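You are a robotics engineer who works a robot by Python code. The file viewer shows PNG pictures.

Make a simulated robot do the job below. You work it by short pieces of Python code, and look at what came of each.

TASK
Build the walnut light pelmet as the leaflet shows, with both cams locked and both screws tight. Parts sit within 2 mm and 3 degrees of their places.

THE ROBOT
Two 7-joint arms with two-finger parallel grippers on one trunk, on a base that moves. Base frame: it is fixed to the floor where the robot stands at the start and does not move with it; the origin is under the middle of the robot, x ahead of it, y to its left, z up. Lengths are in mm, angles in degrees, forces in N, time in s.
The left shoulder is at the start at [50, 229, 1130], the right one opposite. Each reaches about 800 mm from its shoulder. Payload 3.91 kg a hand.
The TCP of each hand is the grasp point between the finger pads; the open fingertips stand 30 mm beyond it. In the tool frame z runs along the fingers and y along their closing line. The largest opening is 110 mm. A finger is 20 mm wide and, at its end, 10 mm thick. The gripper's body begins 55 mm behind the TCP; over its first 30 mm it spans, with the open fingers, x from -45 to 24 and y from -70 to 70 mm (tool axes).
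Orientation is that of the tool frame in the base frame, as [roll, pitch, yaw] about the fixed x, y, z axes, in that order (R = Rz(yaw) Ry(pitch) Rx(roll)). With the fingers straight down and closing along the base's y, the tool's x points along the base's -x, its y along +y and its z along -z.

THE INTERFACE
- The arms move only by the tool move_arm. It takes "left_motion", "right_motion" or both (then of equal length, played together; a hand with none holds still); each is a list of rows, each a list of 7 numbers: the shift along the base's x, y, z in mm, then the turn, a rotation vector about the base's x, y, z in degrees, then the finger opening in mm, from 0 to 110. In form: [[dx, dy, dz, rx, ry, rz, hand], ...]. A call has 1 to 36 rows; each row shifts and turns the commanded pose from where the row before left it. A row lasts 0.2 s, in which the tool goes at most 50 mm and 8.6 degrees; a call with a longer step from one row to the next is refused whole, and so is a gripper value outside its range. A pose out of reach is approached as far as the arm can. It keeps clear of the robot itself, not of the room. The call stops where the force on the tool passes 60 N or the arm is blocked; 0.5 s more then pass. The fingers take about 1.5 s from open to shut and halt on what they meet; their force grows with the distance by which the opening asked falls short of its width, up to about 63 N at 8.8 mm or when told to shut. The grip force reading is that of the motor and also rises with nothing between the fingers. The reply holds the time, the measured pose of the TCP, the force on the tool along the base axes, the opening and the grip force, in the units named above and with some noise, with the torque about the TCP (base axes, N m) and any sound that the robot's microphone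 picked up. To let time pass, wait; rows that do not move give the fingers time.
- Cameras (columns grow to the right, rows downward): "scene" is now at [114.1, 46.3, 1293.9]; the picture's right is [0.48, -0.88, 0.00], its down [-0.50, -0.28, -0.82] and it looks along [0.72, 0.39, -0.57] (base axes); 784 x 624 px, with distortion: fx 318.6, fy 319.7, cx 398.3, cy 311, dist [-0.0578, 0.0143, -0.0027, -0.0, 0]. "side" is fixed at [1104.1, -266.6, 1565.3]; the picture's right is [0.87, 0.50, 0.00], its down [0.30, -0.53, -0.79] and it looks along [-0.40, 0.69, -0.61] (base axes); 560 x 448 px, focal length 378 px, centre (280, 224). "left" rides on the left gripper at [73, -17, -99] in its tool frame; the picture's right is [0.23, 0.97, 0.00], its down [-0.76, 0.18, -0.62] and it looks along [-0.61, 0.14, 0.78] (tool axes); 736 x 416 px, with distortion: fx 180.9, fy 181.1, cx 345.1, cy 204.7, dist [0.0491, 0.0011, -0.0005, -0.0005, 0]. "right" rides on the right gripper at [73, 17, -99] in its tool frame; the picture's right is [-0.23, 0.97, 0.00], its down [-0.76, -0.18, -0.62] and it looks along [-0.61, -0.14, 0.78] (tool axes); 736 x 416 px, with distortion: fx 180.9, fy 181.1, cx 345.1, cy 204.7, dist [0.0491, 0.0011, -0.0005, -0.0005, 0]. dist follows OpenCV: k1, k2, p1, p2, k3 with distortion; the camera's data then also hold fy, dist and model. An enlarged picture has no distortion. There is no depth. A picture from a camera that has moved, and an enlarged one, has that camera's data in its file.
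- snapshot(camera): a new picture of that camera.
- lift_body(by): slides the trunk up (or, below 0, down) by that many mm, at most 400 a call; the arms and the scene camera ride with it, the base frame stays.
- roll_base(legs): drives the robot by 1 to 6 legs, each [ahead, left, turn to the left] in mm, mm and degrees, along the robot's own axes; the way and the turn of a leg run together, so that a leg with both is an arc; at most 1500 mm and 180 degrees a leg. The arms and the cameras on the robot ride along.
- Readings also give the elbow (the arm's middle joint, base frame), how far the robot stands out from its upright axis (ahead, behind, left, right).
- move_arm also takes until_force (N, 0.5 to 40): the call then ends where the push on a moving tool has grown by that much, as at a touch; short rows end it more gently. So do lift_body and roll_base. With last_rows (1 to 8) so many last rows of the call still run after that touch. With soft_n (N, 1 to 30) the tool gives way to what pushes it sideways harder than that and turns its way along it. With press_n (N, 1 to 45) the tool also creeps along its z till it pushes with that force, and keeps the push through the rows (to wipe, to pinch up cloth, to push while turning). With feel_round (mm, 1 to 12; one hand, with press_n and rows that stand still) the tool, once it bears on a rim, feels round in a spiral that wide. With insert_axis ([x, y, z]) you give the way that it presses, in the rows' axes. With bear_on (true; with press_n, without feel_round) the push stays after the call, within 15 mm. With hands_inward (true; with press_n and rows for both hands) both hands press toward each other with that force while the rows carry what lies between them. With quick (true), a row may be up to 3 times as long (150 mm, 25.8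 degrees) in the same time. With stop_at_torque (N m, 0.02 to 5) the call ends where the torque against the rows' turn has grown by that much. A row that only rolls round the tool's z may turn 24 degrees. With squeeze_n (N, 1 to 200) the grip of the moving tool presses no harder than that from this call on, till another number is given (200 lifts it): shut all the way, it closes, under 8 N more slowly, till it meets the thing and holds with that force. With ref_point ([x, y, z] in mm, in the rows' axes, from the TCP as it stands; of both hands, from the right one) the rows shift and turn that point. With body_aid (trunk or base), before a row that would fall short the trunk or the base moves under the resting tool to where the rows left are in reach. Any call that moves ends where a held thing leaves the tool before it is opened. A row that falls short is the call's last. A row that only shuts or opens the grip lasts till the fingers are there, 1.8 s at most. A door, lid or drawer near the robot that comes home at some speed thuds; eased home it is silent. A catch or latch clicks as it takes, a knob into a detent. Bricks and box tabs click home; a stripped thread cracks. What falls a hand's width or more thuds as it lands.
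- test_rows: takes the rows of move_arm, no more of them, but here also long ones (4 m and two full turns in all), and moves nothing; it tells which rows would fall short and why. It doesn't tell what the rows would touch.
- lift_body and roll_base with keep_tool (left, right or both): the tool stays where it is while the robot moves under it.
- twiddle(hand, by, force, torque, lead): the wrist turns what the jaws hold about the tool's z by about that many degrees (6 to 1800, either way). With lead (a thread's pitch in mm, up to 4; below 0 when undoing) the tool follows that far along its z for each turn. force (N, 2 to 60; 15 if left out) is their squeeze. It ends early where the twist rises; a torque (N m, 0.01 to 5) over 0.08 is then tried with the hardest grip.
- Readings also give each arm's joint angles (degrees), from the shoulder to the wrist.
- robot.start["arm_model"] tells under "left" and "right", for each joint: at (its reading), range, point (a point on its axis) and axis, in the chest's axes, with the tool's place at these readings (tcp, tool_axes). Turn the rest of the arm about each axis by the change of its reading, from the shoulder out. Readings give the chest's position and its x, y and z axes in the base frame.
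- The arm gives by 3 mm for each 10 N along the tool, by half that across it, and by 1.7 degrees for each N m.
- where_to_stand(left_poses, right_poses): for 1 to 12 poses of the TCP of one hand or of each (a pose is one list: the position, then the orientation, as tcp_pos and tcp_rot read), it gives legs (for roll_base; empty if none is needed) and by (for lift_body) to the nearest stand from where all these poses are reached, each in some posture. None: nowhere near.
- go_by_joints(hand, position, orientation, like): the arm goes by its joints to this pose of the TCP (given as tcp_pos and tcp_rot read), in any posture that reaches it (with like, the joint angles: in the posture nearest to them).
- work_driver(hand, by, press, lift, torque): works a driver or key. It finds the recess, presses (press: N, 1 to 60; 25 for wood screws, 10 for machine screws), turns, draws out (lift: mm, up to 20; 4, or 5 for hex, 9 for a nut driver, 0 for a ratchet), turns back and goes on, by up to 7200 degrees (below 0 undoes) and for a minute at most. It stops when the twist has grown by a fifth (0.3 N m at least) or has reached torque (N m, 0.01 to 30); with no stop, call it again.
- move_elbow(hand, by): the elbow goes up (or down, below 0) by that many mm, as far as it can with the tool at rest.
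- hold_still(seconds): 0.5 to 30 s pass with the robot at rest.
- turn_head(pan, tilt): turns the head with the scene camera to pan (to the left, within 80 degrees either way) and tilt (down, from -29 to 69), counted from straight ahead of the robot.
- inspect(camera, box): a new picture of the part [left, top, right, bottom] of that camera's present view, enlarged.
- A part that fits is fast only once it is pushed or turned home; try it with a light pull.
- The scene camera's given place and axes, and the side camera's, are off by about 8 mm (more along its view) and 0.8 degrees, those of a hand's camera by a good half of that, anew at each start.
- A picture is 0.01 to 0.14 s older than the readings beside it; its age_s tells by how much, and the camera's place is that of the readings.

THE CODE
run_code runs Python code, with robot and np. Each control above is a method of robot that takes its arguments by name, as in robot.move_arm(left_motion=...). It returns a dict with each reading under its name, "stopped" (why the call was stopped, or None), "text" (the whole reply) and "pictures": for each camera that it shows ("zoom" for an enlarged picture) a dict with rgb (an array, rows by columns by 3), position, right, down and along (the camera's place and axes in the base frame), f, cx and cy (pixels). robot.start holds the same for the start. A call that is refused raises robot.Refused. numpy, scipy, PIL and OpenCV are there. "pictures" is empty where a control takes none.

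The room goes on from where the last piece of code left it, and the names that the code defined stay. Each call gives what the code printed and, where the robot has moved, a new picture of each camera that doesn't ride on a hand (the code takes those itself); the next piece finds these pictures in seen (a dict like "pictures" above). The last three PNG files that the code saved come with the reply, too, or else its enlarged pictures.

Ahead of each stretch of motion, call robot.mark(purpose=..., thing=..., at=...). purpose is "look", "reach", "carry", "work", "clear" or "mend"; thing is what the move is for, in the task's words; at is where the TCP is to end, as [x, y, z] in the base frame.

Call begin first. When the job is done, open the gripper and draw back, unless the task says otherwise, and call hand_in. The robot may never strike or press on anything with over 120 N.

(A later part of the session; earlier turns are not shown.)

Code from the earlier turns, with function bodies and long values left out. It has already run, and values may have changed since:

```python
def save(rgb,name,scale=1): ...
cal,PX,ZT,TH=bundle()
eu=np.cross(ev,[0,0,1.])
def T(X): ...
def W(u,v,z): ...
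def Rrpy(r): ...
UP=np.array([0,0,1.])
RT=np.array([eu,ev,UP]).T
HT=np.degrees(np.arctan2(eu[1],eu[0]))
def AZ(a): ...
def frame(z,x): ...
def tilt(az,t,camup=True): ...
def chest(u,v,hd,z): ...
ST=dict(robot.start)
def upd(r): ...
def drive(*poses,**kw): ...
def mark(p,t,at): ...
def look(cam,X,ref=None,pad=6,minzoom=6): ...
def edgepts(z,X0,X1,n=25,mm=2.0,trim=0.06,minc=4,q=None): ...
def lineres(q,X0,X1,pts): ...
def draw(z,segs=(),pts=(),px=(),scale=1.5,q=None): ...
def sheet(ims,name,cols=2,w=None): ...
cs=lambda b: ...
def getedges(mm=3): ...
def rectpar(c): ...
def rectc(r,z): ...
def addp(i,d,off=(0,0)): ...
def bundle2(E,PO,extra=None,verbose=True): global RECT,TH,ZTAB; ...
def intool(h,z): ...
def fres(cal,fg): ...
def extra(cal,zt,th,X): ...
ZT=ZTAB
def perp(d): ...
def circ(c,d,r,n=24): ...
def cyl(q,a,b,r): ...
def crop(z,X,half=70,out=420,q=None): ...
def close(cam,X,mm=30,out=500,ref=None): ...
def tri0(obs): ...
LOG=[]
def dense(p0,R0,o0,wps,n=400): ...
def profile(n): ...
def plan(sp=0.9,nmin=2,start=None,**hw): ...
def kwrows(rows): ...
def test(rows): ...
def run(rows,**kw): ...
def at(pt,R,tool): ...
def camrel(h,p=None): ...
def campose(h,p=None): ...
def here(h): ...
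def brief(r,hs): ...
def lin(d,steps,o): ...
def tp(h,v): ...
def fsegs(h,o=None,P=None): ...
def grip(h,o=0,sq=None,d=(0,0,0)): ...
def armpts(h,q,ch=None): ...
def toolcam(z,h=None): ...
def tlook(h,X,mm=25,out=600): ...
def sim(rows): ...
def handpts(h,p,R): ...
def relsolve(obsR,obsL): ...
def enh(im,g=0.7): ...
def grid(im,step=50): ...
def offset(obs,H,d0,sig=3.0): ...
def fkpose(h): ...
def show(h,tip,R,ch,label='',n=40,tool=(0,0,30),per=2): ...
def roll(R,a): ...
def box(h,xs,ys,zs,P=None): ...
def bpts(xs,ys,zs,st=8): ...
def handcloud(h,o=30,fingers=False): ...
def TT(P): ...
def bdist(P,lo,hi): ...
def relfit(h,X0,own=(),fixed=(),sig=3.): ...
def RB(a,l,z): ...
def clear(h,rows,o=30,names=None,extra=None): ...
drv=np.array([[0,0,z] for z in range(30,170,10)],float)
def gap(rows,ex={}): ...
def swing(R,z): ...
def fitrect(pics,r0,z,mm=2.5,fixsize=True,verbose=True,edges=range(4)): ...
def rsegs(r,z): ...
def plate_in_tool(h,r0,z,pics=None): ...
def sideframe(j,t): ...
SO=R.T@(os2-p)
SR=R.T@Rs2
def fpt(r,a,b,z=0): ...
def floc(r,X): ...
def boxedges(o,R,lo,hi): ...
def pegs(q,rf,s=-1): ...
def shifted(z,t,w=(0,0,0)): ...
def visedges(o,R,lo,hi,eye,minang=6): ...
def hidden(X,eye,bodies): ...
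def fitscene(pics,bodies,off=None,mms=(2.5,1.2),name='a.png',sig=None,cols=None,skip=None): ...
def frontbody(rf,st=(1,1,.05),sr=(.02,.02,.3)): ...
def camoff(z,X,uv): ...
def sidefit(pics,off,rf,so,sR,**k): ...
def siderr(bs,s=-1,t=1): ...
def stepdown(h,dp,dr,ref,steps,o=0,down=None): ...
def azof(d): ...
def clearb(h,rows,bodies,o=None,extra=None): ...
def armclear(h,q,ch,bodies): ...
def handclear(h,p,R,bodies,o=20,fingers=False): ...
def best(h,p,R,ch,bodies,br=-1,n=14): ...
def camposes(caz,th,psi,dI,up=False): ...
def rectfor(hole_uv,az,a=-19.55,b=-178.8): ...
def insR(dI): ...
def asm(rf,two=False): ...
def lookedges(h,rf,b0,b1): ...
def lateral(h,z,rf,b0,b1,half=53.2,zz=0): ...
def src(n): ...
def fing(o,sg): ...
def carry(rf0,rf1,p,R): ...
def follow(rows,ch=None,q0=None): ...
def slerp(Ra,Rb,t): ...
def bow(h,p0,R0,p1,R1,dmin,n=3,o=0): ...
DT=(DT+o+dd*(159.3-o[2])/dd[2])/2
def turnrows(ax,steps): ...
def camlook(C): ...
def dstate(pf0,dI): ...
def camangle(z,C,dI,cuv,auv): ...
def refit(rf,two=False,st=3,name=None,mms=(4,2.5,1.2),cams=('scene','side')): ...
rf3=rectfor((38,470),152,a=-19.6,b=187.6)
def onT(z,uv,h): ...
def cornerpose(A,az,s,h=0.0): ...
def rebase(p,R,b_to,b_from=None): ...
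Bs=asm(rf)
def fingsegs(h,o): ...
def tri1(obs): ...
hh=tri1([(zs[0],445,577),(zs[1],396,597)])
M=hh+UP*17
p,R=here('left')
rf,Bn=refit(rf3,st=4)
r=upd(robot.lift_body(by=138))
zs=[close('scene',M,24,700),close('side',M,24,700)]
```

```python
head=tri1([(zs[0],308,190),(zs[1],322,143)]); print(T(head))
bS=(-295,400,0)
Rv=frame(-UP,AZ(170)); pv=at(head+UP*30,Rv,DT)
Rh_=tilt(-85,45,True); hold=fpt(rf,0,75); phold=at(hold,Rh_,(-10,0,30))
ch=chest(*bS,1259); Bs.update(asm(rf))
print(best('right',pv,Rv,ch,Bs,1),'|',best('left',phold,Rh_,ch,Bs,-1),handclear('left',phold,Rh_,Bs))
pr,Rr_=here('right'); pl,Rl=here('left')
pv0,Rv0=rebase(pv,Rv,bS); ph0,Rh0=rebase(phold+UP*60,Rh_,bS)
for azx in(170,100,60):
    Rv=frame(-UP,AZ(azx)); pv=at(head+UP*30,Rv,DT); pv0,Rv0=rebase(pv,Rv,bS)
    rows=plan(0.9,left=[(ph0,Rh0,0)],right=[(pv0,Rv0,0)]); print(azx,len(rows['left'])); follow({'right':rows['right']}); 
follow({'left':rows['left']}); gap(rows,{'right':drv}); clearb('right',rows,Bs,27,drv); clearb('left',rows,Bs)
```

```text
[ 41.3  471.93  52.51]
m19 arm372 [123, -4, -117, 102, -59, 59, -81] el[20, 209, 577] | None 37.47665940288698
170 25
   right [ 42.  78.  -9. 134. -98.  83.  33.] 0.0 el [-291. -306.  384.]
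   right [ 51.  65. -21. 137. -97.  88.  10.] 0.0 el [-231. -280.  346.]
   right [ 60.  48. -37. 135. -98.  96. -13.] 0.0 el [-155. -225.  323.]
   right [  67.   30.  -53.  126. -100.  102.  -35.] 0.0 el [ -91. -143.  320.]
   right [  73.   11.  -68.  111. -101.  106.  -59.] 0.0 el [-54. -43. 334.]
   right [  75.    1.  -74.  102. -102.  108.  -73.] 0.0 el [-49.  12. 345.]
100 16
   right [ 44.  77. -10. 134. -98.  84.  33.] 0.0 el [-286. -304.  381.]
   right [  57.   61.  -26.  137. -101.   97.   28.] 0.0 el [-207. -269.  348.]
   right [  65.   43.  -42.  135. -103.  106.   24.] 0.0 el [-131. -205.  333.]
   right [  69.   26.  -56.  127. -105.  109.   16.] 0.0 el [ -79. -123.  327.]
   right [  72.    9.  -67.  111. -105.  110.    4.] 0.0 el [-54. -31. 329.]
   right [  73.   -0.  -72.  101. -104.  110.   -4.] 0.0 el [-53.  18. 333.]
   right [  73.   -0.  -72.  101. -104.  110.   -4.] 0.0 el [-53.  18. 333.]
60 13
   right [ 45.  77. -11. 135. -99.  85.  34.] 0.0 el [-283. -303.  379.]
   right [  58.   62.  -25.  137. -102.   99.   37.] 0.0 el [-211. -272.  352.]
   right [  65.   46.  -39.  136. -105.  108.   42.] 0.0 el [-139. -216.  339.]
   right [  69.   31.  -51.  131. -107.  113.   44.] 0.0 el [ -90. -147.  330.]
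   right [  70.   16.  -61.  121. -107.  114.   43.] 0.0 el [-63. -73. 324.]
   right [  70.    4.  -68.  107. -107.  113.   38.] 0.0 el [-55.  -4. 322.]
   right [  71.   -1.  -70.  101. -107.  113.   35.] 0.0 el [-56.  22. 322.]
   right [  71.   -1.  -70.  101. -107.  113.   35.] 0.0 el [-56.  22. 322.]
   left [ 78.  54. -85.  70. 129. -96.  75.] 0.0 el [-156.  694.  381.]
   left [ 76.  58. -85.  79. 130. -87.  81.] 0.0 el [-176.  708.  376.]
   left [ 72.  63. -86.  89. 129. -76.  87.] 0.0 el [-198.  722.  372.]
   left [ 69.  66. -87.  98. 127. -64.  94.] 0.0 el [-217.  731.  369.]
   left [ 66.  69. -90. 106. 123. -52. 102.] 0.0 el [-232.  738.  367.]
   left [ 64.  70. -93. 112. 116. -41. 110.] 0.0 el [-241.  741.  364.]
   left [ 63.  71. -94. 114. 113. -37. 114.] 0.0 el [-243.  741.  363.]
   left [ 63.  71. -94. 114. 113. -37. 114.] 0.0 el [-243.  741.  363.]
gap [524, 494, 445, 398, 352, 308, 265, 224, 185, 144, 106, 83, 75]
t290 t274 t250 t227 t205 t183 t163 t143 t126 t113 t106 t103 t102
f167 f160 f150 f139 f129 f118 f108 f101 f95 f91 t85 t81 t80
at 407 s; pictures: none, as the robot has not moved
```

```python
bS=(-285,410,0)
Rv=frame(-UP,AZ(130)); pv=at(head+UP*28,Rv,DT); pv0,Rv0=rebase(pv,Rv,bS); ph0,Rh0=rebase(phold+UP*55,Rh_,bS)
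rows=plan(0.95,left=[(ph0,Rh0,0)],right=[(pv0,Rv0,0)]); t=test(rows)
if 'every row' in t:
    mark('reach','cam bolt, with the cross driver',pv)
    r=run(rows)
    if not r['stopped']: r=drive(bS); brief(r,['left','right'])
```

```text
test(19 rows): every row is in reach
  left T [-45.85 406.44 101.94] read-cam [ 0.36  0.72 -0.89] F [-0.77  0.51 -0.1 ] M [ 0.02  0.05 -0.03] open 0.0 grip 47.4 q [64.1, 70.8, -96.3, 116.8, 110.4, -35.2, 117.2]
  right T [-74.38 292.2  239.79] read-cam [-0.45 -0.97  0.67] F [ 0.19 -0.07 -1.2 ] M [ 0.04  0.01 -0.01] open 26.5 grip 63.2 q [85.0, 4.1, -82.7, 104.9, -93.0, 98.0, -30.0]
  t 411.2 stopped None chest z 1256.4 ["left joints allow a turn about the tool's z of: [290.0, -80.0]", "right joints allow a turn about the tool's z of: [200.0, -140.0]", 'stops so far: 3']
drive [[114. 183.  -0.]] -> [-285.7   410.74   -0.27] None
  left T [ 69.89 586.76 101.84] read-cam [-0.15  0.01 -0.19] F [0.11 0.28 0.6 ] M [0.03 0.04 0.  ] open 0.0 grip 47.6 q [64.1, 70.8, -96.3, 116.8, 110.5, -35.3, 117.2]
  right T [ 39.66 471.51 240.33] read-cam [ 0.26  0.05 -0.18] F [-1.13 -0.42  0.1 ] M [-0.01 -0.02 -0.01] open 26.5 grip 63.0 q [85.0, 4.2, -82.6, 105.0, -93.0, 98.0, -29.9]
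  t 413.5 stopped None chest z 1254.6 ['stops so far: 3']
at 414 s; pictures: scene, side
```

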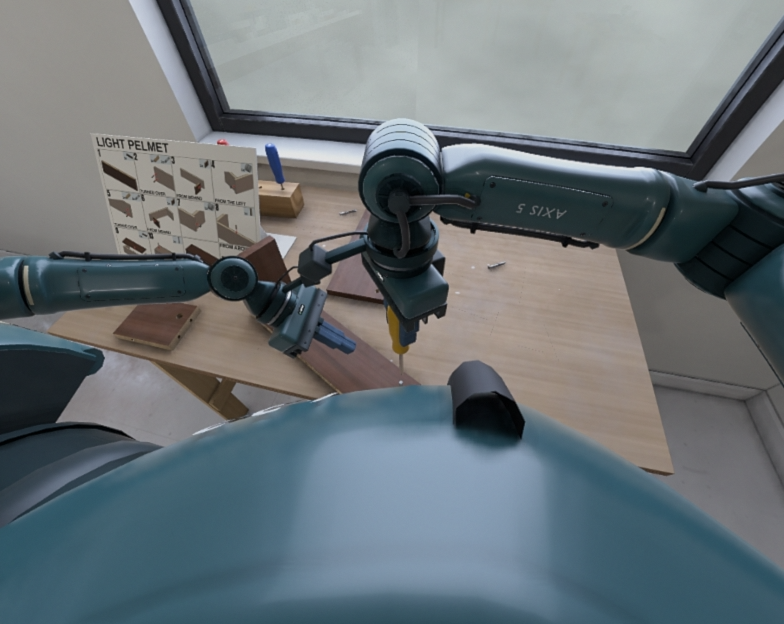

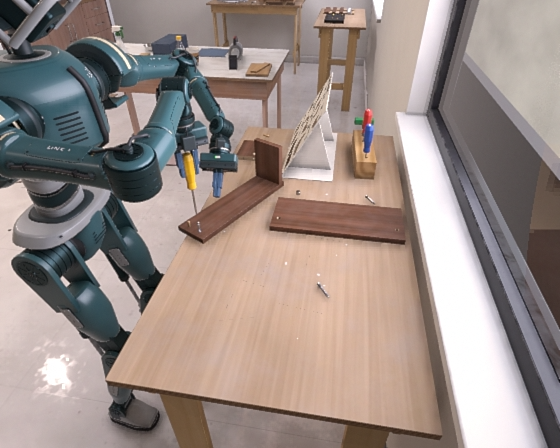

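```python
pl,Rl=here('left'); pr,Rr_=here('right')
mark('work','hold the front board down',phold)
rows=plan(0.7,nmin=5,left=[(phold+UP*3,Rh_,0)],right=[(at(head+UP*14,Rv,DT),Rv,0)])
r=run(rows)
r=run({'left':np.zeros((2,7))},press_n=16,bear_on=True,insert_axis=[0,0,-1])
tip=tp('right',DT); M=(tip+head)/2
zs=[close(c,M,20,600) for c in('scene','side','right')]
sheet([grid(draw(dict(z,rgb=enh(z['rgb'])),pts=[head,tip],scale=1)) for z in zs],'a.png',3)
```

```text
left T [ 73.11 587.28  49.77] read-cam [-0.86  0.44 -1.22] F [-0.18 -0.47  0.  ] M [0.02 0.   0.02] open 0.0 grip 47.6 q [57.3, 66.2, -96.5, 109.5, 112.6, -31.2, 109.4]
  right T [ 40.4  472.52 226.03] read-cam [0.09 1.61 0.02] F [-0.08  0.35 -0.9 ] M [-0.01  0.03  0.  ] open 26.5 grip 62.6 q [83.7, 4.1, -84.1, 104.9, -94.6, 96.7, -30.0]
  t 415.0 stopped None chest z 1255.0 ["left joints allow a turn about the tool's z of: [280.0, -100.0]", "right joints allow a turn about the tool's z of: [200.0, -140.0]", 'stops so far: 3']
  left T [ 73.87 587.67  45.83] read-cam [-0.82 -1.75  0.23] F [ 0.14  0.37 18.  ] M [-0.23 -0.03 -0.03] open 0.0 grip 48.3 q [56.2, 65.8, -96.0, 108.7, 113.2, -30.3, 108.3]
  t 415.8 stopped None chest z 1255.2 ['left_mean force: [-1.45, 0.78, 10.7]', 'left_still pressing with: 16', 'right_mean force: [-0.14, 0.24, -0.76]', "left joints allow a turn about the tool's z of: [280.0, -100.0]", 'stops so far: 3']
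at 416 s; pictures: scene, side, a.png
```

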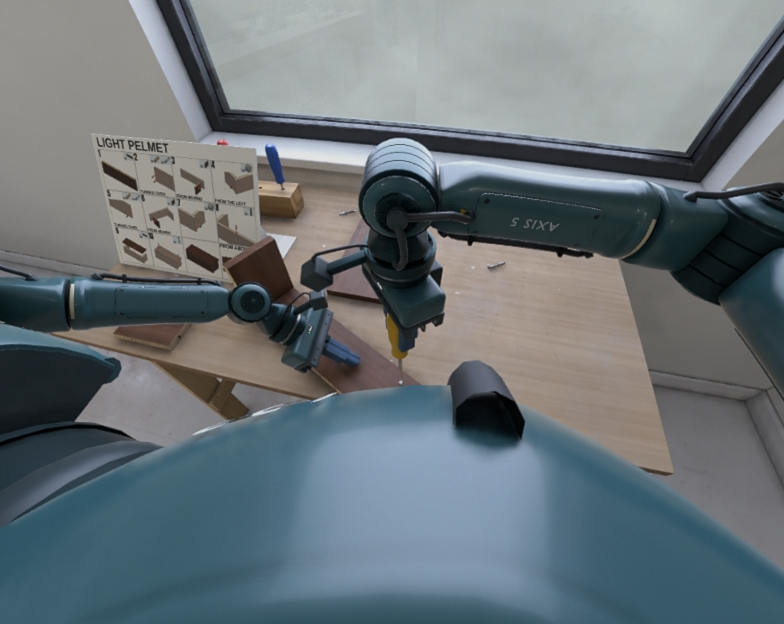

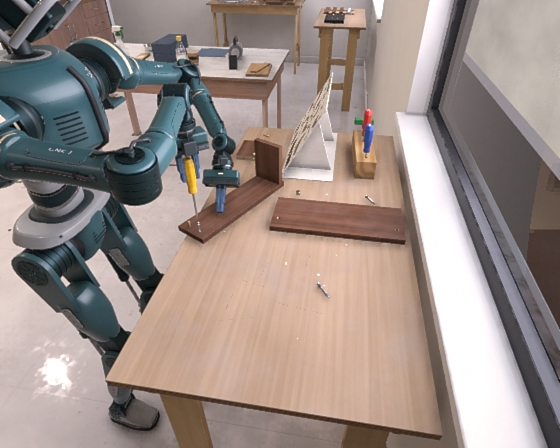

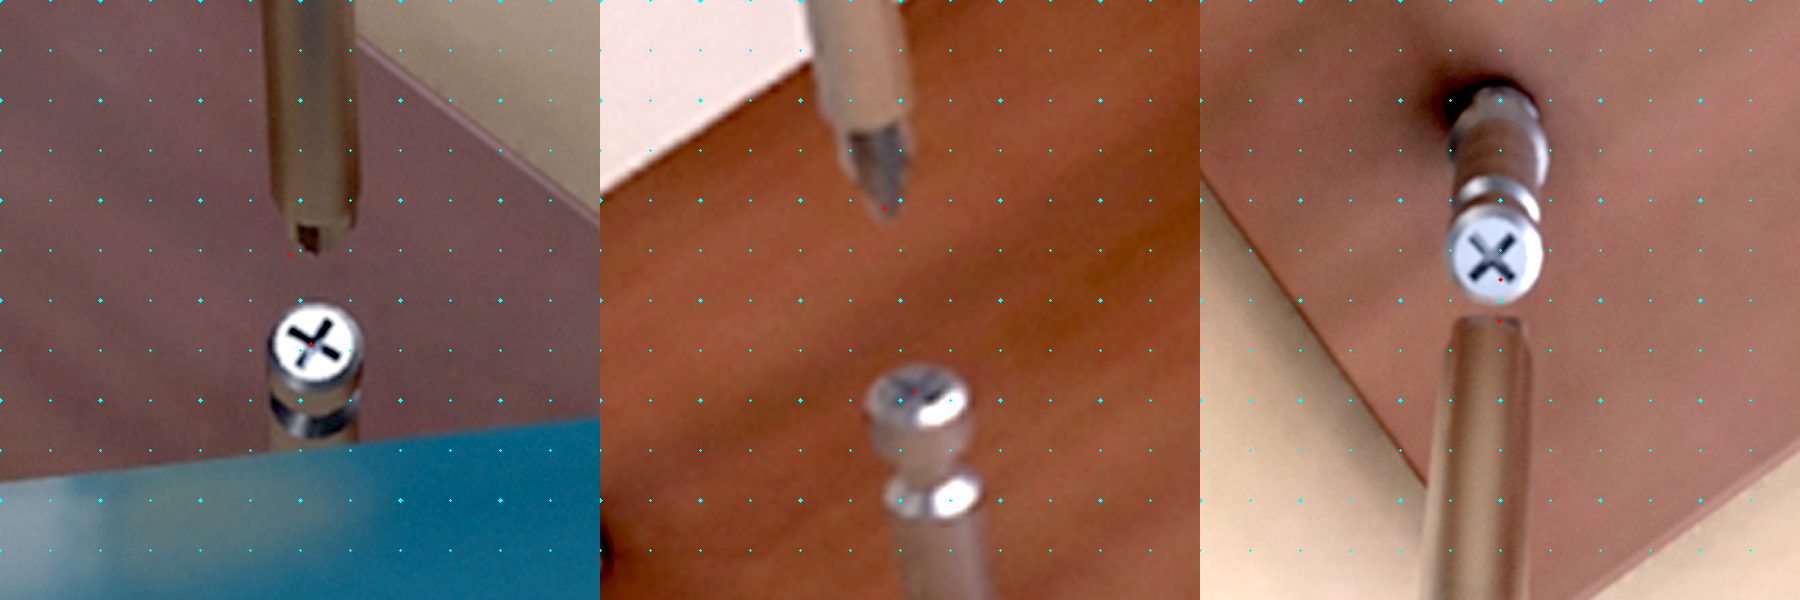

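```python
d=offset([(zs[0],(314,343),(314,248)),(zs[1],(316,392),(290,217)),(zs[2],(293,257),(291,321))],head,head-tip)
p,R=here('right'); print('tool z',RT.T@R[:,2])
r=run(stepdown('right',d,np.zeros(3),p,np.array([.3,.45,.25])*(-d@UP-5)))
mark('work','cam bolt',p+d-UP*10)
r=upd(robot.work_driver(hand='right',by=1500,press=22,lift=4,torque=0.9)); brief(r,['right','left'])
M=hh+UP*20
zs=[close(c,M,24,600) for c in('side','right')]
sheet([grid(draw(dict(z,rgb=enh(z['rgb'])),circ(hh,UP,2.8)+circ(hh+UP*27,UP,3.3),scale=1)) for z in zs],'a.png',2)
```

```text
offset [ -0.08  -0.07 -14.5 ] prior [  0.56  -1.33 -14.23] res [-0.41 -0.38 -0.61  0.37  0.21  0.14 -0.35  0.31 -0.09]
tool z [ 0.  0. -1.]
  right T [ 40.04 472.02 216.81] read-cam [0.73 0.61 0.05] F [ 0.35  0.08 -0.5 ] M [0.   0.01 0.  ] open 26.5 grip 63.2 q [82.9, 4.3, -85.2, 104.8, -95.8, 95.8, -30.3]
  t 417.0 stopped None chest z 1254.9 ['left_still pressing with: 16', "right joints allow a turn about the tool's z of: [200.0, -140.0]", 'stops so far: 3']
  right T [ 39.95 471.02 208.51] read-cam [ 0.8  -0.1   0.35] F [-0.6  -0.73 -0.4 ] M [ 0.01 -0.01 -0.01] open 26.5 grip 63.1 q [78.8, 4.3, -83.5, 105.1, -99.6, 98.6, 131.7]
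  left T [ 73.57 588.03  45.82] read-cam [-0.82 -1.78  0.14] F [ 0.04  0.09 16.1 ] M [-0.22 -0.02  0.  ] open 0.0 grip 47.5 q [55.8, 65.7, -95.9, 108.5, 113.3, -30.1, 107.9]
  t 474.7 stopped None chest z 1257.3 ['left_still pressing with: 16', 'stops so far: 3', 'turned: 897.0']
at 475 s; pictures: scene, side, a.png
```

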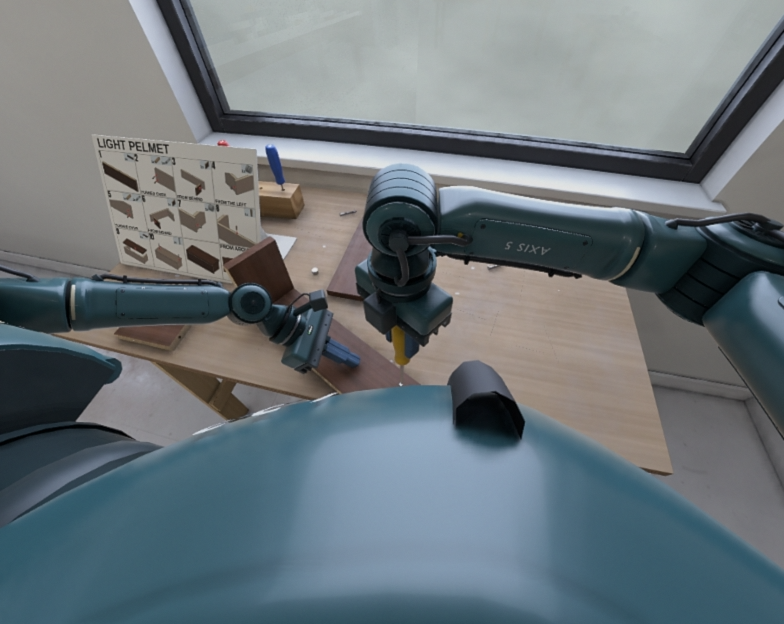

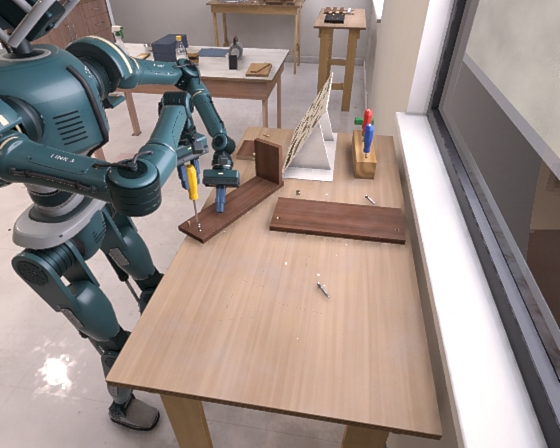

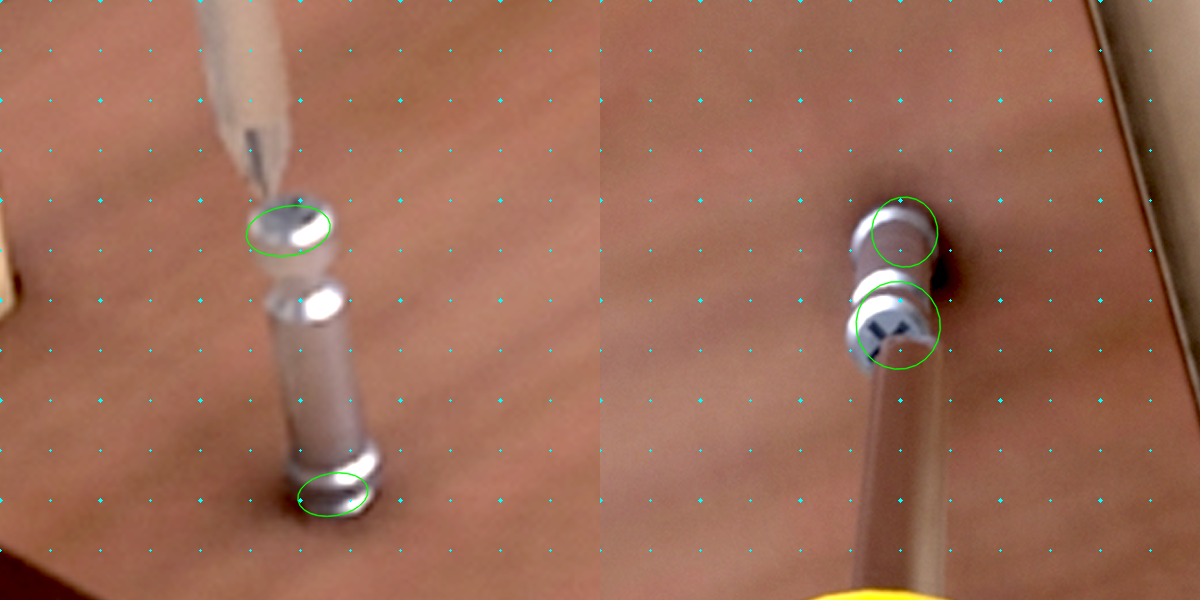

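```python
z3=close('scene',hh+UP*29,20,600); save(grid(enh(z3['rgb'])),'b.png')
d=offset([(zs[0],(288,214),(268,198)),(zs[1],(290,337),(311,344))],hh+UP*28.7,-UP*2)
p,R=here('right'); print('tool z',RT.T@R[:,2])
```

```text
offset [ 0.99  1.26 -2.44] prior [ 0.  0. -2.] res [-0.52  0.04 -0.5  -0.18  0.16  0.51 -0.15]
tool z [ 0.01 -0.   -1.  ]
at 475 s; pictures: b.png
```

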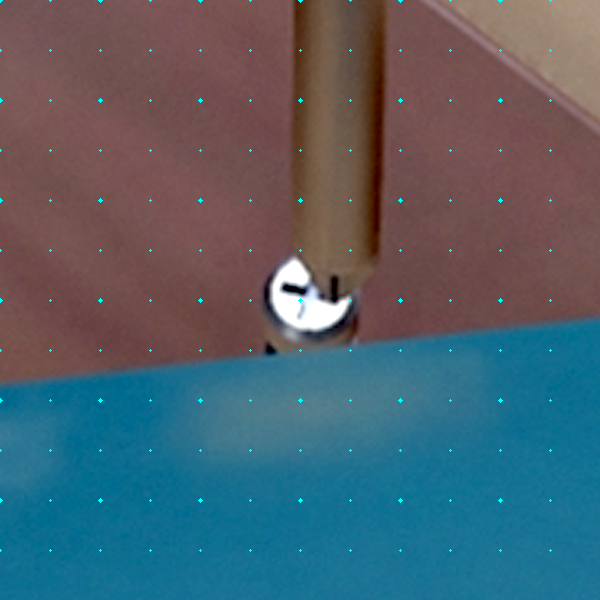

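```python
d=offset([(zs[0],(288,214),(268,198)),(zs[1],(290,337),(311,344)),(z3,(309,293),(335,298))],hh+UP*28.7,-UP*2)
dd=d-UP*(d@UP)+UP*2
r=run({'right':np.array([np.r_[dd/2,0,0,0,0]]*2)})
r=upd(robot.work_driver(hand='right',by=700,press=22,lift=4,torque=0.9)); brief(r,['right','left'])
zs=[close(c,M,24,600) for c in('side','right')]
sheet([grid(draw(dict(z,rgb=enh(z['rgb'])),circ(hh,UP,2.8)+circ(hh+UP*27,UP,3.3),scale=1)) for z in zs],'a.png',2)
```

```text
offset [ 0.99  1.59 -2.62] prior [ 0.  0. -2.] res [-1.17  0.34  0.73 -1.27 -1.96 -1.2   0.12  0.61 -0.21]
  right T [ 42.6  471.12 211.36] read-cam [-0.29  1.34 -0.51] F [-0.56  0.22 -0.7 ] M [ 0.01  0.01 -0.01] open 26.5 grip 63.3 q [79.0, 4.1, -83.3, 104.7, -99.5, 98.7, 131.5]
  t 475.2 stopped None chest z 1257.3 ['left_still pressing with: 16', "right joints allow a turn about the tool's z of: [40.0, -300.0]", 'stops so far: 3']
  right T [ 39.36 471.31 201.44] read-cam [-0.21  1.31  0.61] F [-0.08  0.35  1.  ] M [0.03 0.06 0.03] open 26.8 grip 63.1 q [80.7, 5.1, -86.3, 106.0, -99.1, 94.5, 49.9]
  left T [ 73.55 587.97  45.83] read-cam [-0.79 -1.72  0.13] F [ 0.17 -0.39 15.2 ] M [-0.27 -0.06  0.04] open 0.0 grip 48.6 q [55.8, 65.8, -95.8, 108.5, 113.3, -30.2, 107.8]
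  t 507.1 stopped the bit climbs out: the screw is home, or wants a harder push chest z 1256.8 ['left_still pressing with: 16', 'stops so far: 3', 'turned: 371.0']
at 507 s; pictures: scene, side, a.png
```

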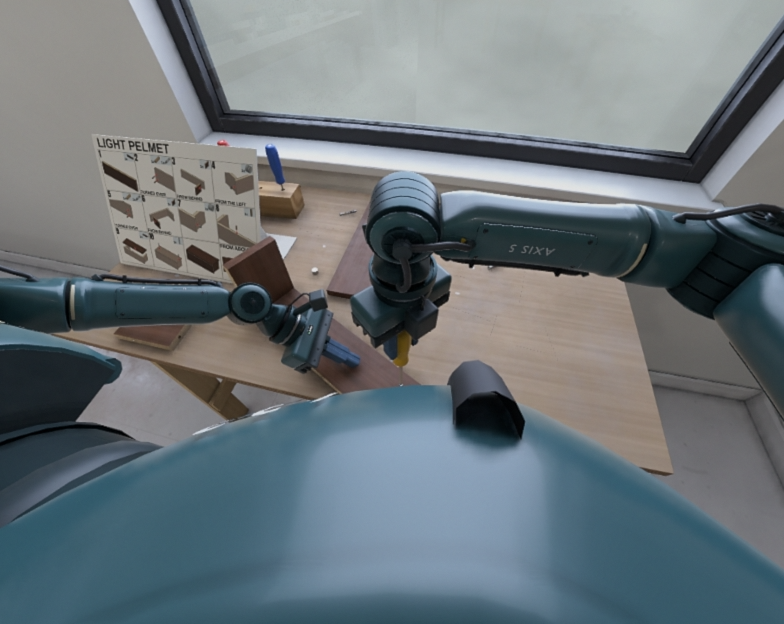

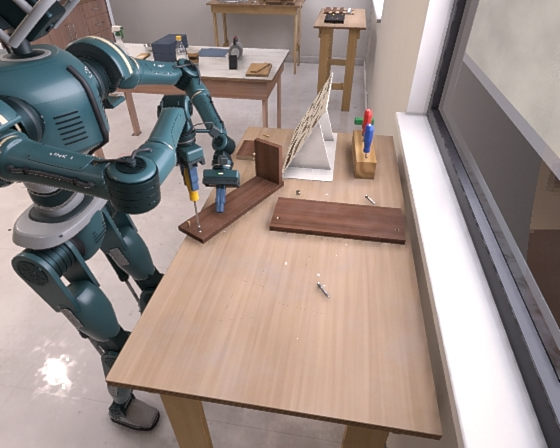

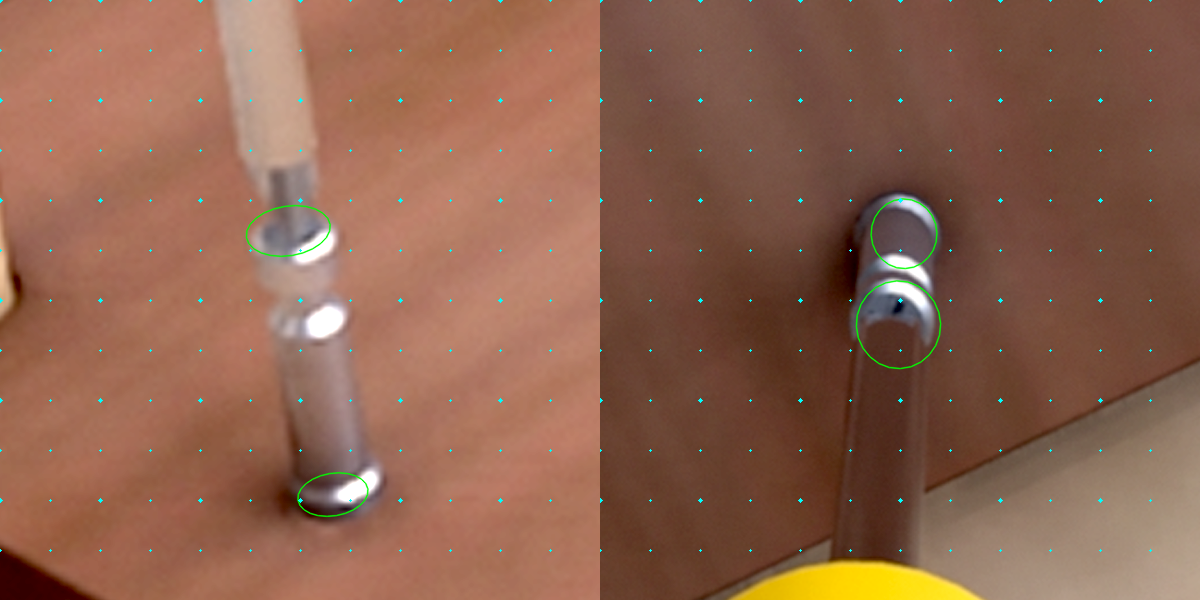

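```python
for l in LOG:
    if 230<l['t']<300:
        R=Rrpy(l['left_tcp_rot']); b=l['robot x, y, heading']; print(l['t'],T(l['left_tcp_pos']),'z',RT.T@R[:,2],'x',RT.T@R[:,0],l['left_opening'],np.round(l['left_joint angles']),np.round(T([b[0],b[1],ZT])[:2]),round(b[2]-HT),l['chest position'][2],np.round(RT.T@np.array(l['left_ft_force'])))
print(SO,SR, RECT['s2'])
```

```text
238.0 [239.44 571.68 292.25] z [ 0.62 -0.43 -0.66] x [ 0.55 -0.37  0.75] 109.9 [  88.   68.  -87.  132.   62.  -51. -140.] [-212.  405.] 0 1255.3 [ 0. -0. -0.]
249.9 [508.43 168.56  50.35] z [ 0.82 -0.04 -0.57] x [ 0.57 -0.03  0.82] 109.9 [  76.    0.  -88.   44.   30.  -46. -115.] [-221.  157.] 0 1123.2 [ 0. -1.  0.]
253.8 [509.05 169.06  24.95] z [ 0.82 -0.04 -0.57] x [ 0.57 -0.03  0.82] 109.9 [  74.   -2.  -88.   40.   28.  -43. -114.] [-221.  157.] 0 1123.1 [-0.  0.  0.]
254.8 [509.02 168.97  25.05] z [ 0.82 -0.04 -0.57] x [ 0.57 -0.03  0.82] 106.2 [  74.   -2.  -88.   40.   28.  -43. -114.] [-221.  157.] 0 1123.2 [-0.  0.  1.]
259.5 [ 93.71 439.59 144.45] z [-0.1  -0.57 -0.82] x [ 0.14  0.8  -0.58] 106.2 [ 54.  88. -50. 123. 124. -80. -68.] [-221.  157.] 0 1123.2 [-0. -0. -2.]
263.2 [ 93.25 440.62 123.45] z [-0.1  -0.57 -0.82] x [ 0.15  0.8  -0.58] 106.2 [ 52.  89. -52. 123. 122. -76. -70.] [-221.  157.] 0 1123.2 [-1. -0.  0.]
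266.4 [ 94.56 441.51 111.55] z [-0.1  -0.58 -0.81] x [ 0.14  0.8  -0.58] 106.2 [ 50.  89. -53. 122. 122. -75. -72.] [-221.  157.] 0 1122.8 [ 0.  0. -0.]
269.0 [ 94.6  440.21 110.55] z [-0.09 -0.58 -0.81] x [ 0.15  0.79 -0.59] 106.2 [ 50.  89. -53. 122. 122. -74. -73.] [-221.  157.] 0 1124.0 [-4.  2. 41.]
270.3 [ 94.65 440.08 110.65] z [-0.09 -0.58 -0.81] x [ 0.14  0.79 -0.59] 106.2 [ 49.  89. -53. 122. 122. -74. -73.] [-221.  157.] 0 1124.3 [-1.  2. 18.]
271.4 [ 94.39 439.96 110.75] z [-0.1  -0.58 -0.81] x [ 0.14  0.8  -0.59] 106.2 [ 50.  89. -53. 122. 122. -74. -72.] [-221.  157.] 0 1122.9 [ 2. -1. -2.]
272.2 [ 94.81 440.77 109.65] z [-0.1  -0.57 -0.81] x [ 0.14  0.8  -0.58] 109.9 [ 50.  89. -53. 122. 121. -75. -72.] [-221.  157.] 0 1123.0 [0. 1. 0.]
278.0 [301.17 440.33  87.35] z [ 0.32  0.38 -0.87] x [-0.56 -0.66 -0.5 ] 28.2 [  64.   43.  -61.  102.   43. -108.   93.] [-221.  157.] 0 1123.1 [ 1. -1.  1.]
281.2 [300.33 440.65  49.05] z [ 0.33  0.38 -0.86] x [-0.56 -0.66 -0.5 ] 23.7 [  89.   46. -102.  101.   58.  -87.  109.] [-221.  157.] 0 1123.2 [ 0. -1.  1.]
282.3 [301.4  440.35  37.55] z [ 0.32  0.38 -0.87] x [-0.57 -0.65 -0.5 ] 22.0 [  88.   46. -102.  100.   57.  -86.  109.] [-221.  157.] 0 1123.2 [-1. -0.  0.]
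283.4 [301.36 440.25  37.45] z [ 0.32  0.38 -0.87] x [-0.57 -0.65 -0.5 ] 12.9 [  88.   46. -102.  100.   57.  -86.  109.] [-221.  157.] 0 1123.2 [ 0. -1.  0.]
288.9 [289.11 229.99 133.95] z [ 0.67  0.61 -0.43] x [-0.1   0.65  0.75] 12.4 [ 112.   -2. -125.   96.   64. -101.   -8.] [-221.  157.] 0 1122.9 [-0.  1. -0.]
292.8 [ 56.51 366.49  48.25] z [ 0.39  0.81 -0.43] x [-0.34  0.57  0.75] 12.4 [ 101.   -2. -134.   90.   57.  -94.   -4.] [-401.   77.] 23 1126.9 [-0.  0.  1.]
294.2 [ 60.05 378.95  49.95] z [ 0.39  0.82 -0.43] x [-0.34  0.56  0.76] 12.4 [ 100.   -0. -133.   90.   55.  -94.   -6.] [-397.   79.] 22 1126.5 [ 0. -0. -0.]
296.6 [ 60.31 387.11  49.55] z [ 0.39  0.82 -0.43] x [-0.34  0.56  0.76] 12.4 [ 101.    1. -133.   90.   54.  -94.   -6.] [-397.   79.] 22 1126.5 [-2. -0. -1.]
298.0 [ 61.38 389.59  50.25] z [ 0.39  0.82 -0.43] x [-0.34  0.56  0.76] 12.4 [ 100.    2. -132.   90.   54.  -94.   -7.] [-397.   79.] 22 1122.0 [ 1.  0. -0.]
299.1 [ 61.08 381.34  49.65] z [ 0.39  0.81 -0.43] x [-0.33  0.56  0.76] 19.5 [ 100.    1. -132.   90.   54.  -95.   -7.] [-397.   79.] 22 1122.0 [0. 0. 1.]
[39.81  0.   85.79] [[ 0.57  0.   -0.82]
 [-0.    1.    0.  ]
 [ 0.82  0.    0.57]] [ 531.59  169.63   -0.04  142.01 -106.9 ]
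at 507 s; pictures: none, as the robot has not moved
```

```python
c=rectc(RECT['s1'],ZT+TH)
pics=[look('side',c,pad=8)]
r1=fitrect(pics,RECT['s1'],ZT+TH); 
save(draw(pics[0],[(c[i],c[(i+1)%4]) for i in range(4)],scale=1.5),'a.png')
s1c=W(r1[0],r1[1],TH/2); jaz=np.degrees(r1[2])-90
Rg=tilt(jaz,55,True); pg=s1c-AZ(jaz)*22.5; pg[2]=ZT+25.0
Bs=asm(rf); Bs['top']=dict(o=W(441.3,607.5,0),R=RT,lo=(-200,-80,0),hi=(200,80,17.6))
for b in[(-270,680,0),(-300,720,0),(-270,640,0),(-330,760,0)]:
    print(b,best('left',pg,Rg,chest(*b,1123),Bs,-1,24))
# piece frame: j (joint edge), t (top edge), origin at the joint edge's middle
F0=sideframe(AZ(jaz),AZ(jaz-90)); O0=s1c+AZ(jaz)*71
a_=AZ(np.degrees(rf[2])); F1=sideframe(-UP,a_); O1=fpt(rf,0,178.8)
Rp=F1@F0.T@Rg; pp=O1+F1@F0.T@(pg-O0); print(T(pp),RT.T@Rp[:,2],RT.T@Rp[:,0], Rg.T@(O0-pg))
for b in[(-420,100,10),(-400,200,0),(-400,150,15),(-380,250,-10),(-440,150,20),(-420,250,0)]:
    print(b,best('left',pp,Rp,chest(*b,1123),Bs,-1,24))
```

```text
rect [  81.92 1028.39    0.    106.97 -141.91] 0.24924058848840008 rms 0.09458203771288125 [(0, 14), (2, 19), (3, 25)]
(-270, 680, 0) m25 arm92 [-1, 82, -19, 93, 139, -74, 77] el[-202, 1216, 235]
(-300, 720, 0) m18 arm92 [71, 81, -95, 94, 146, -65, 77] el[-189, 1253, 259]
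(-270, 640, 0) m29 arm92 [-7, 76, -5, 85, 131, -86, 78] el[-209, 1169, 202]
(-330, 760, 0) m34 arm85 [17, 60, -19, 94, 115, -81, 99] el[-216, 1254, 133]
[ 16.61 466.99 111.07] [ 0.27  0.51 -0.82] [-0.38 -0.73 -0.57] [40.35  0.   85.89]
(-420, 100, 10) m16 arm221 [94, 49, -97, 111, 58, -99, 113] el[-236, 591, 293]
(-400, 200, 0) m8 arm219 [100, 49, -105, 124, 67, -106, 135] el[-134, 650, 316]
(-400, 150, 15) m1 arm195 [78, 37, -79, 111, 50, -113, 112] el[-208, 613, 231]
(-380, 250, -10) m9 arm226 [114, 50, -120, 134, 77, -103, 153] el[-57, 656, 359]
(-440, 150, 20) m14 arm218 [90, 25, -93, 96, 58, -100, 111] el[-240, 589, 283]
(-420, 250, 0) m3 arm212 [93, 39, -97, 117, 67, -111, 137] el[-117, 658, 295]
at 507 s; pictures: a.png
```

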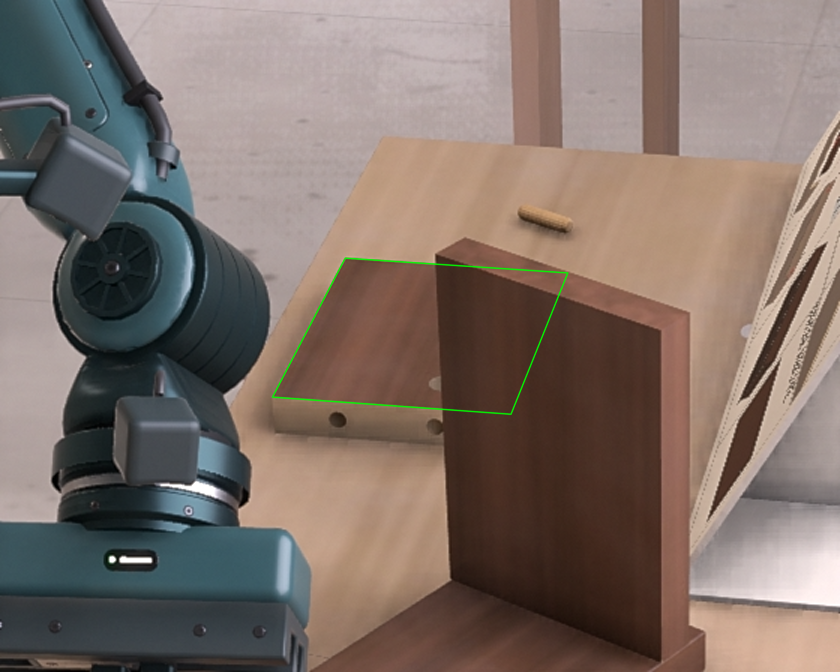

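```python
def s1poses(th):
    Rg=tilt(jaz,th,True); t=np.radians(th); pg=s1c-AZ(jaz)*(30*np.sin(t)-2); pg[2]=ZT+10*np.sin(t)+30*np.cos(t)
    return pg,Rg,O1+F1@F0.T@(pg-O0),F1@F0.T@Rg
for th in(55,35):
    pg,Rg,pp,Rp=s1poses(th); print('theta',th,T(pp))
    for b in[(-440,100,20),(-400,50,25),(-400,120,30),(-440,200,25),(-480,200,15),(-500,250,10),(-350,50,35)]:
        for zc in(1123,1200): print('  ',b,zc,best('left',pp,Rp,chest(*b,zc),Bs,-1,16))
```

```text
theta 55 [ 16.42 466.63 111.14]
   (-440, 100, 20) 1123 m30 arm226 [106, 28, -114, 96, 69, -84, 112] el[-260, 549, 351]
   (-440, 100, 20) 1200 m30 arm226 [97, 27, -116, 93, 61, -80, 116] el[-248, 546, 384]
   (-400, 50, 25) 1123 m7 arm156 [38, -15, -4, 99, -36, -108, 27] el[-236, 291, 59]
   (-400, 50, 25) 1200 m29 arm226 [85, 34, -100, 96, 50, -86, 106] el[-277, 534, 333]
   (-400, 120, 30) 1123 m21 arm226 [95, 20, -99, 96, 61, -94, 109] el[-258, 568, 304]
   (-400, 120, 30) 1200 m15 arm226 [109, 8, -132, 93, 73, -67, 123] el[-227, 516, 445]
   (-440, 200, 25) 1123 m4 arm198 [79, 11, -79, 90, 45, -111, 106] el[-233, 592, 227]
   (-440, 200, 25) 1200 m11 arm213 [72, 11, -84, 87, 39, -104, 108] el[-242, 587, 265]
   (-480, 200, 15) 1123 m16 arm222 [94, 20, -98, 89, 62, -99, 115] el[-228, 598, 301]
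   (-480, 200, 15) 1200 m30 arm226 [96, 16, -116, 87, 67, -84, 124] el[-217, 578, 384]
   (-500, 250, 10) 1123 m18 arm226 [99, 17, -105, 87, 69, -97, 121] el[-209, 608, 325]
   (-500, 250, 10) 1200 m13 arm220 [78, 18, -90, 84, 48, -102, 117] el[-213, 610, 297]
   (-350, 50, 35) 1123 m6 arm193 [67, 25, -65, 101, 35, -108, 84] el[-283, 514, 179]
   (-350, 50, 35) 1200 m9 arm197 [47, 18, -52, 98, 14, -105, 73] el[-301, 465, 166]
theta 35 [ 14.15 462.28 103.78]
   (-440, 100, 20) 1123 m18 arm178 [100, 25, -115, 101, 47, -97, 123] el[-241, 537, 323]
   (-440, 100, 20) 1200 m18 arm172 [27, 3, -30, 96, -36, -96, 61] el[-325, 390, 91]
   (-400, 50, 25) 1123 m23 arm178 [103, 28, -119, 105, 45, -91, 121] el[-256, 514, 335]
   (-400, 50, 25) 1200 m23 arm171 [22, 0, -23, 100, -37, -89, 51] el[-327, 330, 79]
   (-400, 120, 30) 1123 m12 arm155 [30, -11, -33, 101, -43, -102, 47] el[-293, 367, 29]
   (-400, 120, 30) 1200 m18 arm172 [26, -4, -40, 96, -38, -96, 60] el[-324, 390, 90]
   (-440, 200, 25) 1123 m6 arm178 [91, 6, -103, 92, 44, -108, 122] el[-215, 571, 282]
   (-440, 200, 25) 1200 m4 arm173 [23, -18, -34, 87, -53, -94, 60] el[-329, 386, 98]
   (-480, 200, 15) 1123 m17 arm178 [103, 10, -119, 92, 59, -98, 131] el[-209, 549, 344]
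   (-480, 200, 15) 1200 m14 arm173 [30, -7, -34, 87, -44, -101, 67] el[-316, 431, 102]
   (-500, 250, 10) 1123 m14 arm178 [112, 1, -132, 88, 75, -89, 137] el[-201, 524, 387]
   (-500, 250, 10) 1200 m2 arm166 [41, 1, -50, 83, -26, -112, 83] el[-279, 512, 134]
   (-350, 50, 35) 1123 m16 arm150 [27, -7, -28, 108, -37, -97, 39] el[-287, 318, 18]
   (-350, 50, 35) 1200 m23 arm171 [24, 2, -35, 102, -32, -91, 54] el[-328, 347, 82]
at 507 s; pictures: none, as the robot has not moved
```

```python
pg,Rg,pp,Rp=s1poses(55)
dI=AZ(np.degrees(rf[2])-90); CH=fpt(rf,-19.6,187.6,24.1); print(T(CH),azof(dI))
B2=asm(rf,True); B2['top']=Bs['top']
Rc0,Rc1=camposes(100,25,20,dI); print(RT.T@Rc1[:,2])
for zc in(1256,1200,1160):
    print(zc)
    for b in[(-270,680,0),(-270,740,0)]: print('  pick',b,best('left',pg,Rg,chest(*b,zc),Bs,-1,20))
    for b in[(-450,120,18),(-420,120,15)]: 
        print('  place',b,best('left',pp,Rp,chest(*b,zc),Bs,-1,20))
        print('  camin',b,best('left',CH-Rc1[:,2]*30,Rc1,chest(*b,zc),B2,-1,20))
    for b in[(-230,450,0),(-230,350,20),(-220,400,10)]: print('  campick',b,best('left',W(303,743,6)-Rc0[:,2]*30,Rc0,chest(*b,zc),B2,-1,20))
    R=frame(dI,UP); print('  lock',best('right',at(CH,R,DT),R,chest(-400,320,0,zc),B2,1,20))
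```

```text
[ 37.41 464.48  41.67] 62.41366425465767
[ 0.55  0.74 -0.4 ]
1256
  pick (-270, 680, 0) m26 arm92 [0, 51, -6, 75, 107, -88, 74] el[-202, 1149, 219]
  pick (-270, 740, 0) m44 arm92 [3, 60, -26, 85, 119, -70, 77] el[-194, 1233, 254]
  place (-450, 120, 18) m24 arm226 [72, 29, -93, 89, 41, -90, 110] el[-258, 560, 330]
  camin (-450, 120, 18) m25 arm111 [36, 17, -67, 82, -27, -90, -62] el[-323, 478, 174]
  place (-420, 120, 15) m13 arm215 [53, 34, -69, 100, 26, -102, 101] el[-263, 565, 260]
  camin (-420, 120, 15) m23 arm111 [25, 21, -58, 92, -34, -91, -66] el[-324, 481, 153]
  campick (-230, 450, 0) m8 arm73 [47, -14, 30, 50, -55, -98, 107] el[54, 611, 222]
  campick (-230, 350, 20) None
  campick (-220, 400, 10) m21 arm66 [64, 8, -69, 31, 44, -93, 134] el[63, 705, 286]
  lock m25 arm90 [-14, 3, -14, 95, -83, 49, -102] el[-408, 82, 111]
1200
  pick (-270, 680, 0) m34 arm92 [-2, 66, -14, 84, 123, -80, 77] el[-204, 1190, 228]
  pick (-270, 740, 0) m39 arm92 [2, 68, -24, 94, 124, -68, 82] el[-197, 1254, 238]
  place (-450, 120, 18) m29 arm226 [92, 28, -109, 93, 58, -85, 116] el[-244, 563, 362]
  camin (-450, 120, 18) m30 arm111 [23, 8, -42, 91, -43, -85, -85] el[-355, 421, 80]
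  place (-420, 120, 15) m26 arm226 [93, 36, -110, 104, 56, -88, 121] el[-222, 584, 364]
  camin (-420, 120, 15) m18 arm111 [27, 22, -55, 101, -32, -97, -74] el[-318, 489, 103]
  campick (-230, 450, 0) m10 arm26 [67, 26, -75, 59, 58, -104, 150] el[85, 799, 251]
  campick (-230, 350, 20) None
  campick (-220, 400, 10) m22 arm58 [78, 14, -100, 44, 76, -92, 142] el[73, 742, 294]
  lock m36 arm90 [7, 36, -54, 107, -20, 12, -134] el[-306, -78, 102]
1160
  pick (-270, 680, 0) m33 arm92 [-2, 74, -15, 89, 131, -77, 78] el[-204, 1206, 229]
  pick (-270, 740, 0) m41 arm92 [-4, 68, -11, 99, 122, -73, 89] el[-209, 1255, 198]
  place (-450, 120, 18) m5 arm194 [63, 27, -64, 95, 31, -110, 93] el[-265, 550, 200]
  camin (-450, 120, 18) m28 arm111 [23, 5, -38, 96, -44, -87, -92] el[-349, 411, 41]
  place (-420, 120, 15) m27 arm226 [105, 34, -119, 106, 66, -84, 122] el[-222, 576, 380]
  camin (-420, 120, 15) m24 arm111 [12, 2, -28, 106, -52, -83, -100] el[-354, 375, 19]
  campick (-230, 450, 0) m5 arm41 [51, -18, 28, 63, -59, -109, 97] el[63, 594, 146]
  campick (-230, 350, 20) None
  campick (-220, 400, 10) m20 arm52 [85, 16, -105, 49, 82, -94, 144] el[74, 754, 285]
  lock m29 arm90 [11, 39, -56, 115, -24, 5, -125] el[-291, -93, 76]
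at 507 s; pictures: none, as the robot has not moved
```

```python
bP=(-275,720,0)
pl,Rl=here('left'); pr,Rr_=here('right')
ph0,Rh0=rebase(pg+UP*(56+62)-eu*50,Rg,bP)
Rw=tilt(15,45); pw=RB(400,-300,360)
rows=plan(0.95,left=[(pl+UP*45-eu*5,Rl,20),(ph0,Rh0,110)],right=[(pr+UP*45,Rr_,0),(pw,Rw,0)])
follow(rows); clearb('left',rows,Bs); gap(rows,{'right':drv}); t=test(rows)
if 'every row' in t:
    mark('reach','second end piece',pg)
    r=run(rows)
    if not r['stopped']:
        r=drive(bP)
    if not r['stopped']:
        r=upd(robot.lift_body(by=1200-ST['chest position'][2])); brief(r,['left','right'])
```

```text
left [ 56.  66. -96. 109. 113. -31. 108.] 0.0 el [-117.  913.  336.]
   left [ 60.  70. -95. 114. 112. -33. 113.] 0.0 el [-127.  921.  352.]
   left [ 59.  76. -92. 115. 121. -38. 102.] 0.0 el [-156.  934.  368.]
   left [ 57.  82. -90. 113. 131. -43.  90.] 0.0 el [-183.  942.  383.]
   left [ 56.  87. -89. 111. 139. -50.  80.] 0.0 el [-205.  946.  398.]
   left [ 56.  91. -89. 107. 145. -58.  73.] 0.0 el [-222.  948.  409.]
   left [ 56.  92. -89. 106. 146. -60.  70.] 0.0 el [-227.  948.  412.]
   left [ 56.  92. -89. 106. 146. -60.  70.] 0.0 el [-227.  948.  412.]
   right [ 81.   5. -86. 106. -98.  95.  50.] 0.0 el [ 70. 171. 371.]
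   right [ 85.  12. -80. 113. -95.  98.  53.] 0.0 el [ 69. 135. 395.]
   right [ 86.  29. -76. 127. -99.  96.  56.] 0.0 el [ 42.  45. 403.]
   right [  86.   48.  -71.  137. -102.   92.   54.] 0.0 el [-17. -39. 407.]
   right [  83.   68.  -64.  141. -103.   83.   47.] 0.0 el [-106. -102.  410.]
   right [  81.   85.  -61.  139. -102.   70.   39.] 0.0 el [-196. -128.  419.]
   right [  80.   91.  -61.  138. -101.   65.   36.] 0.0 el [-225. -131.  423.]
   right [  80.   91.  -61.  138. -101.   65.   36.] 0.0 el [-225. -131.  423.]
f4 f16 f35 f50 f56 f63 s65 s60 s55 s55 s48 s46 s45
gap [86, 90, 117, 163, 217, 273, 331, 391, 452, 514, 567, 599, 610]
test(13 rows): every row is in reach
  left T [ 21.96 741.65 135.21] read-cam [-1.01 -1.72  0.64] F [ 0.39  0.17 -0.6 ] M [-0.02  0.01 -0.01] open 108.6 grip 0.1 q [53.1, 91.6, -86.7, 105.5, 145.7, -59.7, 70.2]
  right T [115.53 107.85 361.08] read-cam [-0.25  2.22 -0.03] F [ 0.07  0.19 -0.7 ] M [-0.02  0.04 -0.04] open 26.8 grip 63.0 q [78.3, 90.3, -58.9, 137.4, -100.8, 65.7, 36.3]
  t 510.2 stopped None chest z 1256.1 ["left joints allow a turn about the tool's z of: [240.0, -100.0]", "right joints allow a turn about the tool's z of: [130.0, -200.0]", 'stops so far: 3']
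drive [[ 10. 309.   0.]] -> [-274.17  716.07    0.13] None
  left T [  28.16 1051.65   80.23] read-cam [-1.44 -1.59 -0.48] F [-0.17  0.39  0.5 ] M [-0.01  0.   -0.03] open 108.6 grip 0.1 q [53.8, 91.8, -87.4, 105.7, 145.6, -59.7, 70.2]
  right T [126.82 418.12 301.95] read-cam [ 0.02  1.24 -0.2 ] F [ 0.54 -0.53 -1.6 ] M [-0.01 -0.05  0.02] open 26.8 grip 62.8 q [76.8, 90.8, -57.9, 137.7, -101.2, 64.9, 36.4]
  t 515.0 stopped None chest z 1199.0 ['stops so far: 3']
at 515 s; pictures: scene, side
```

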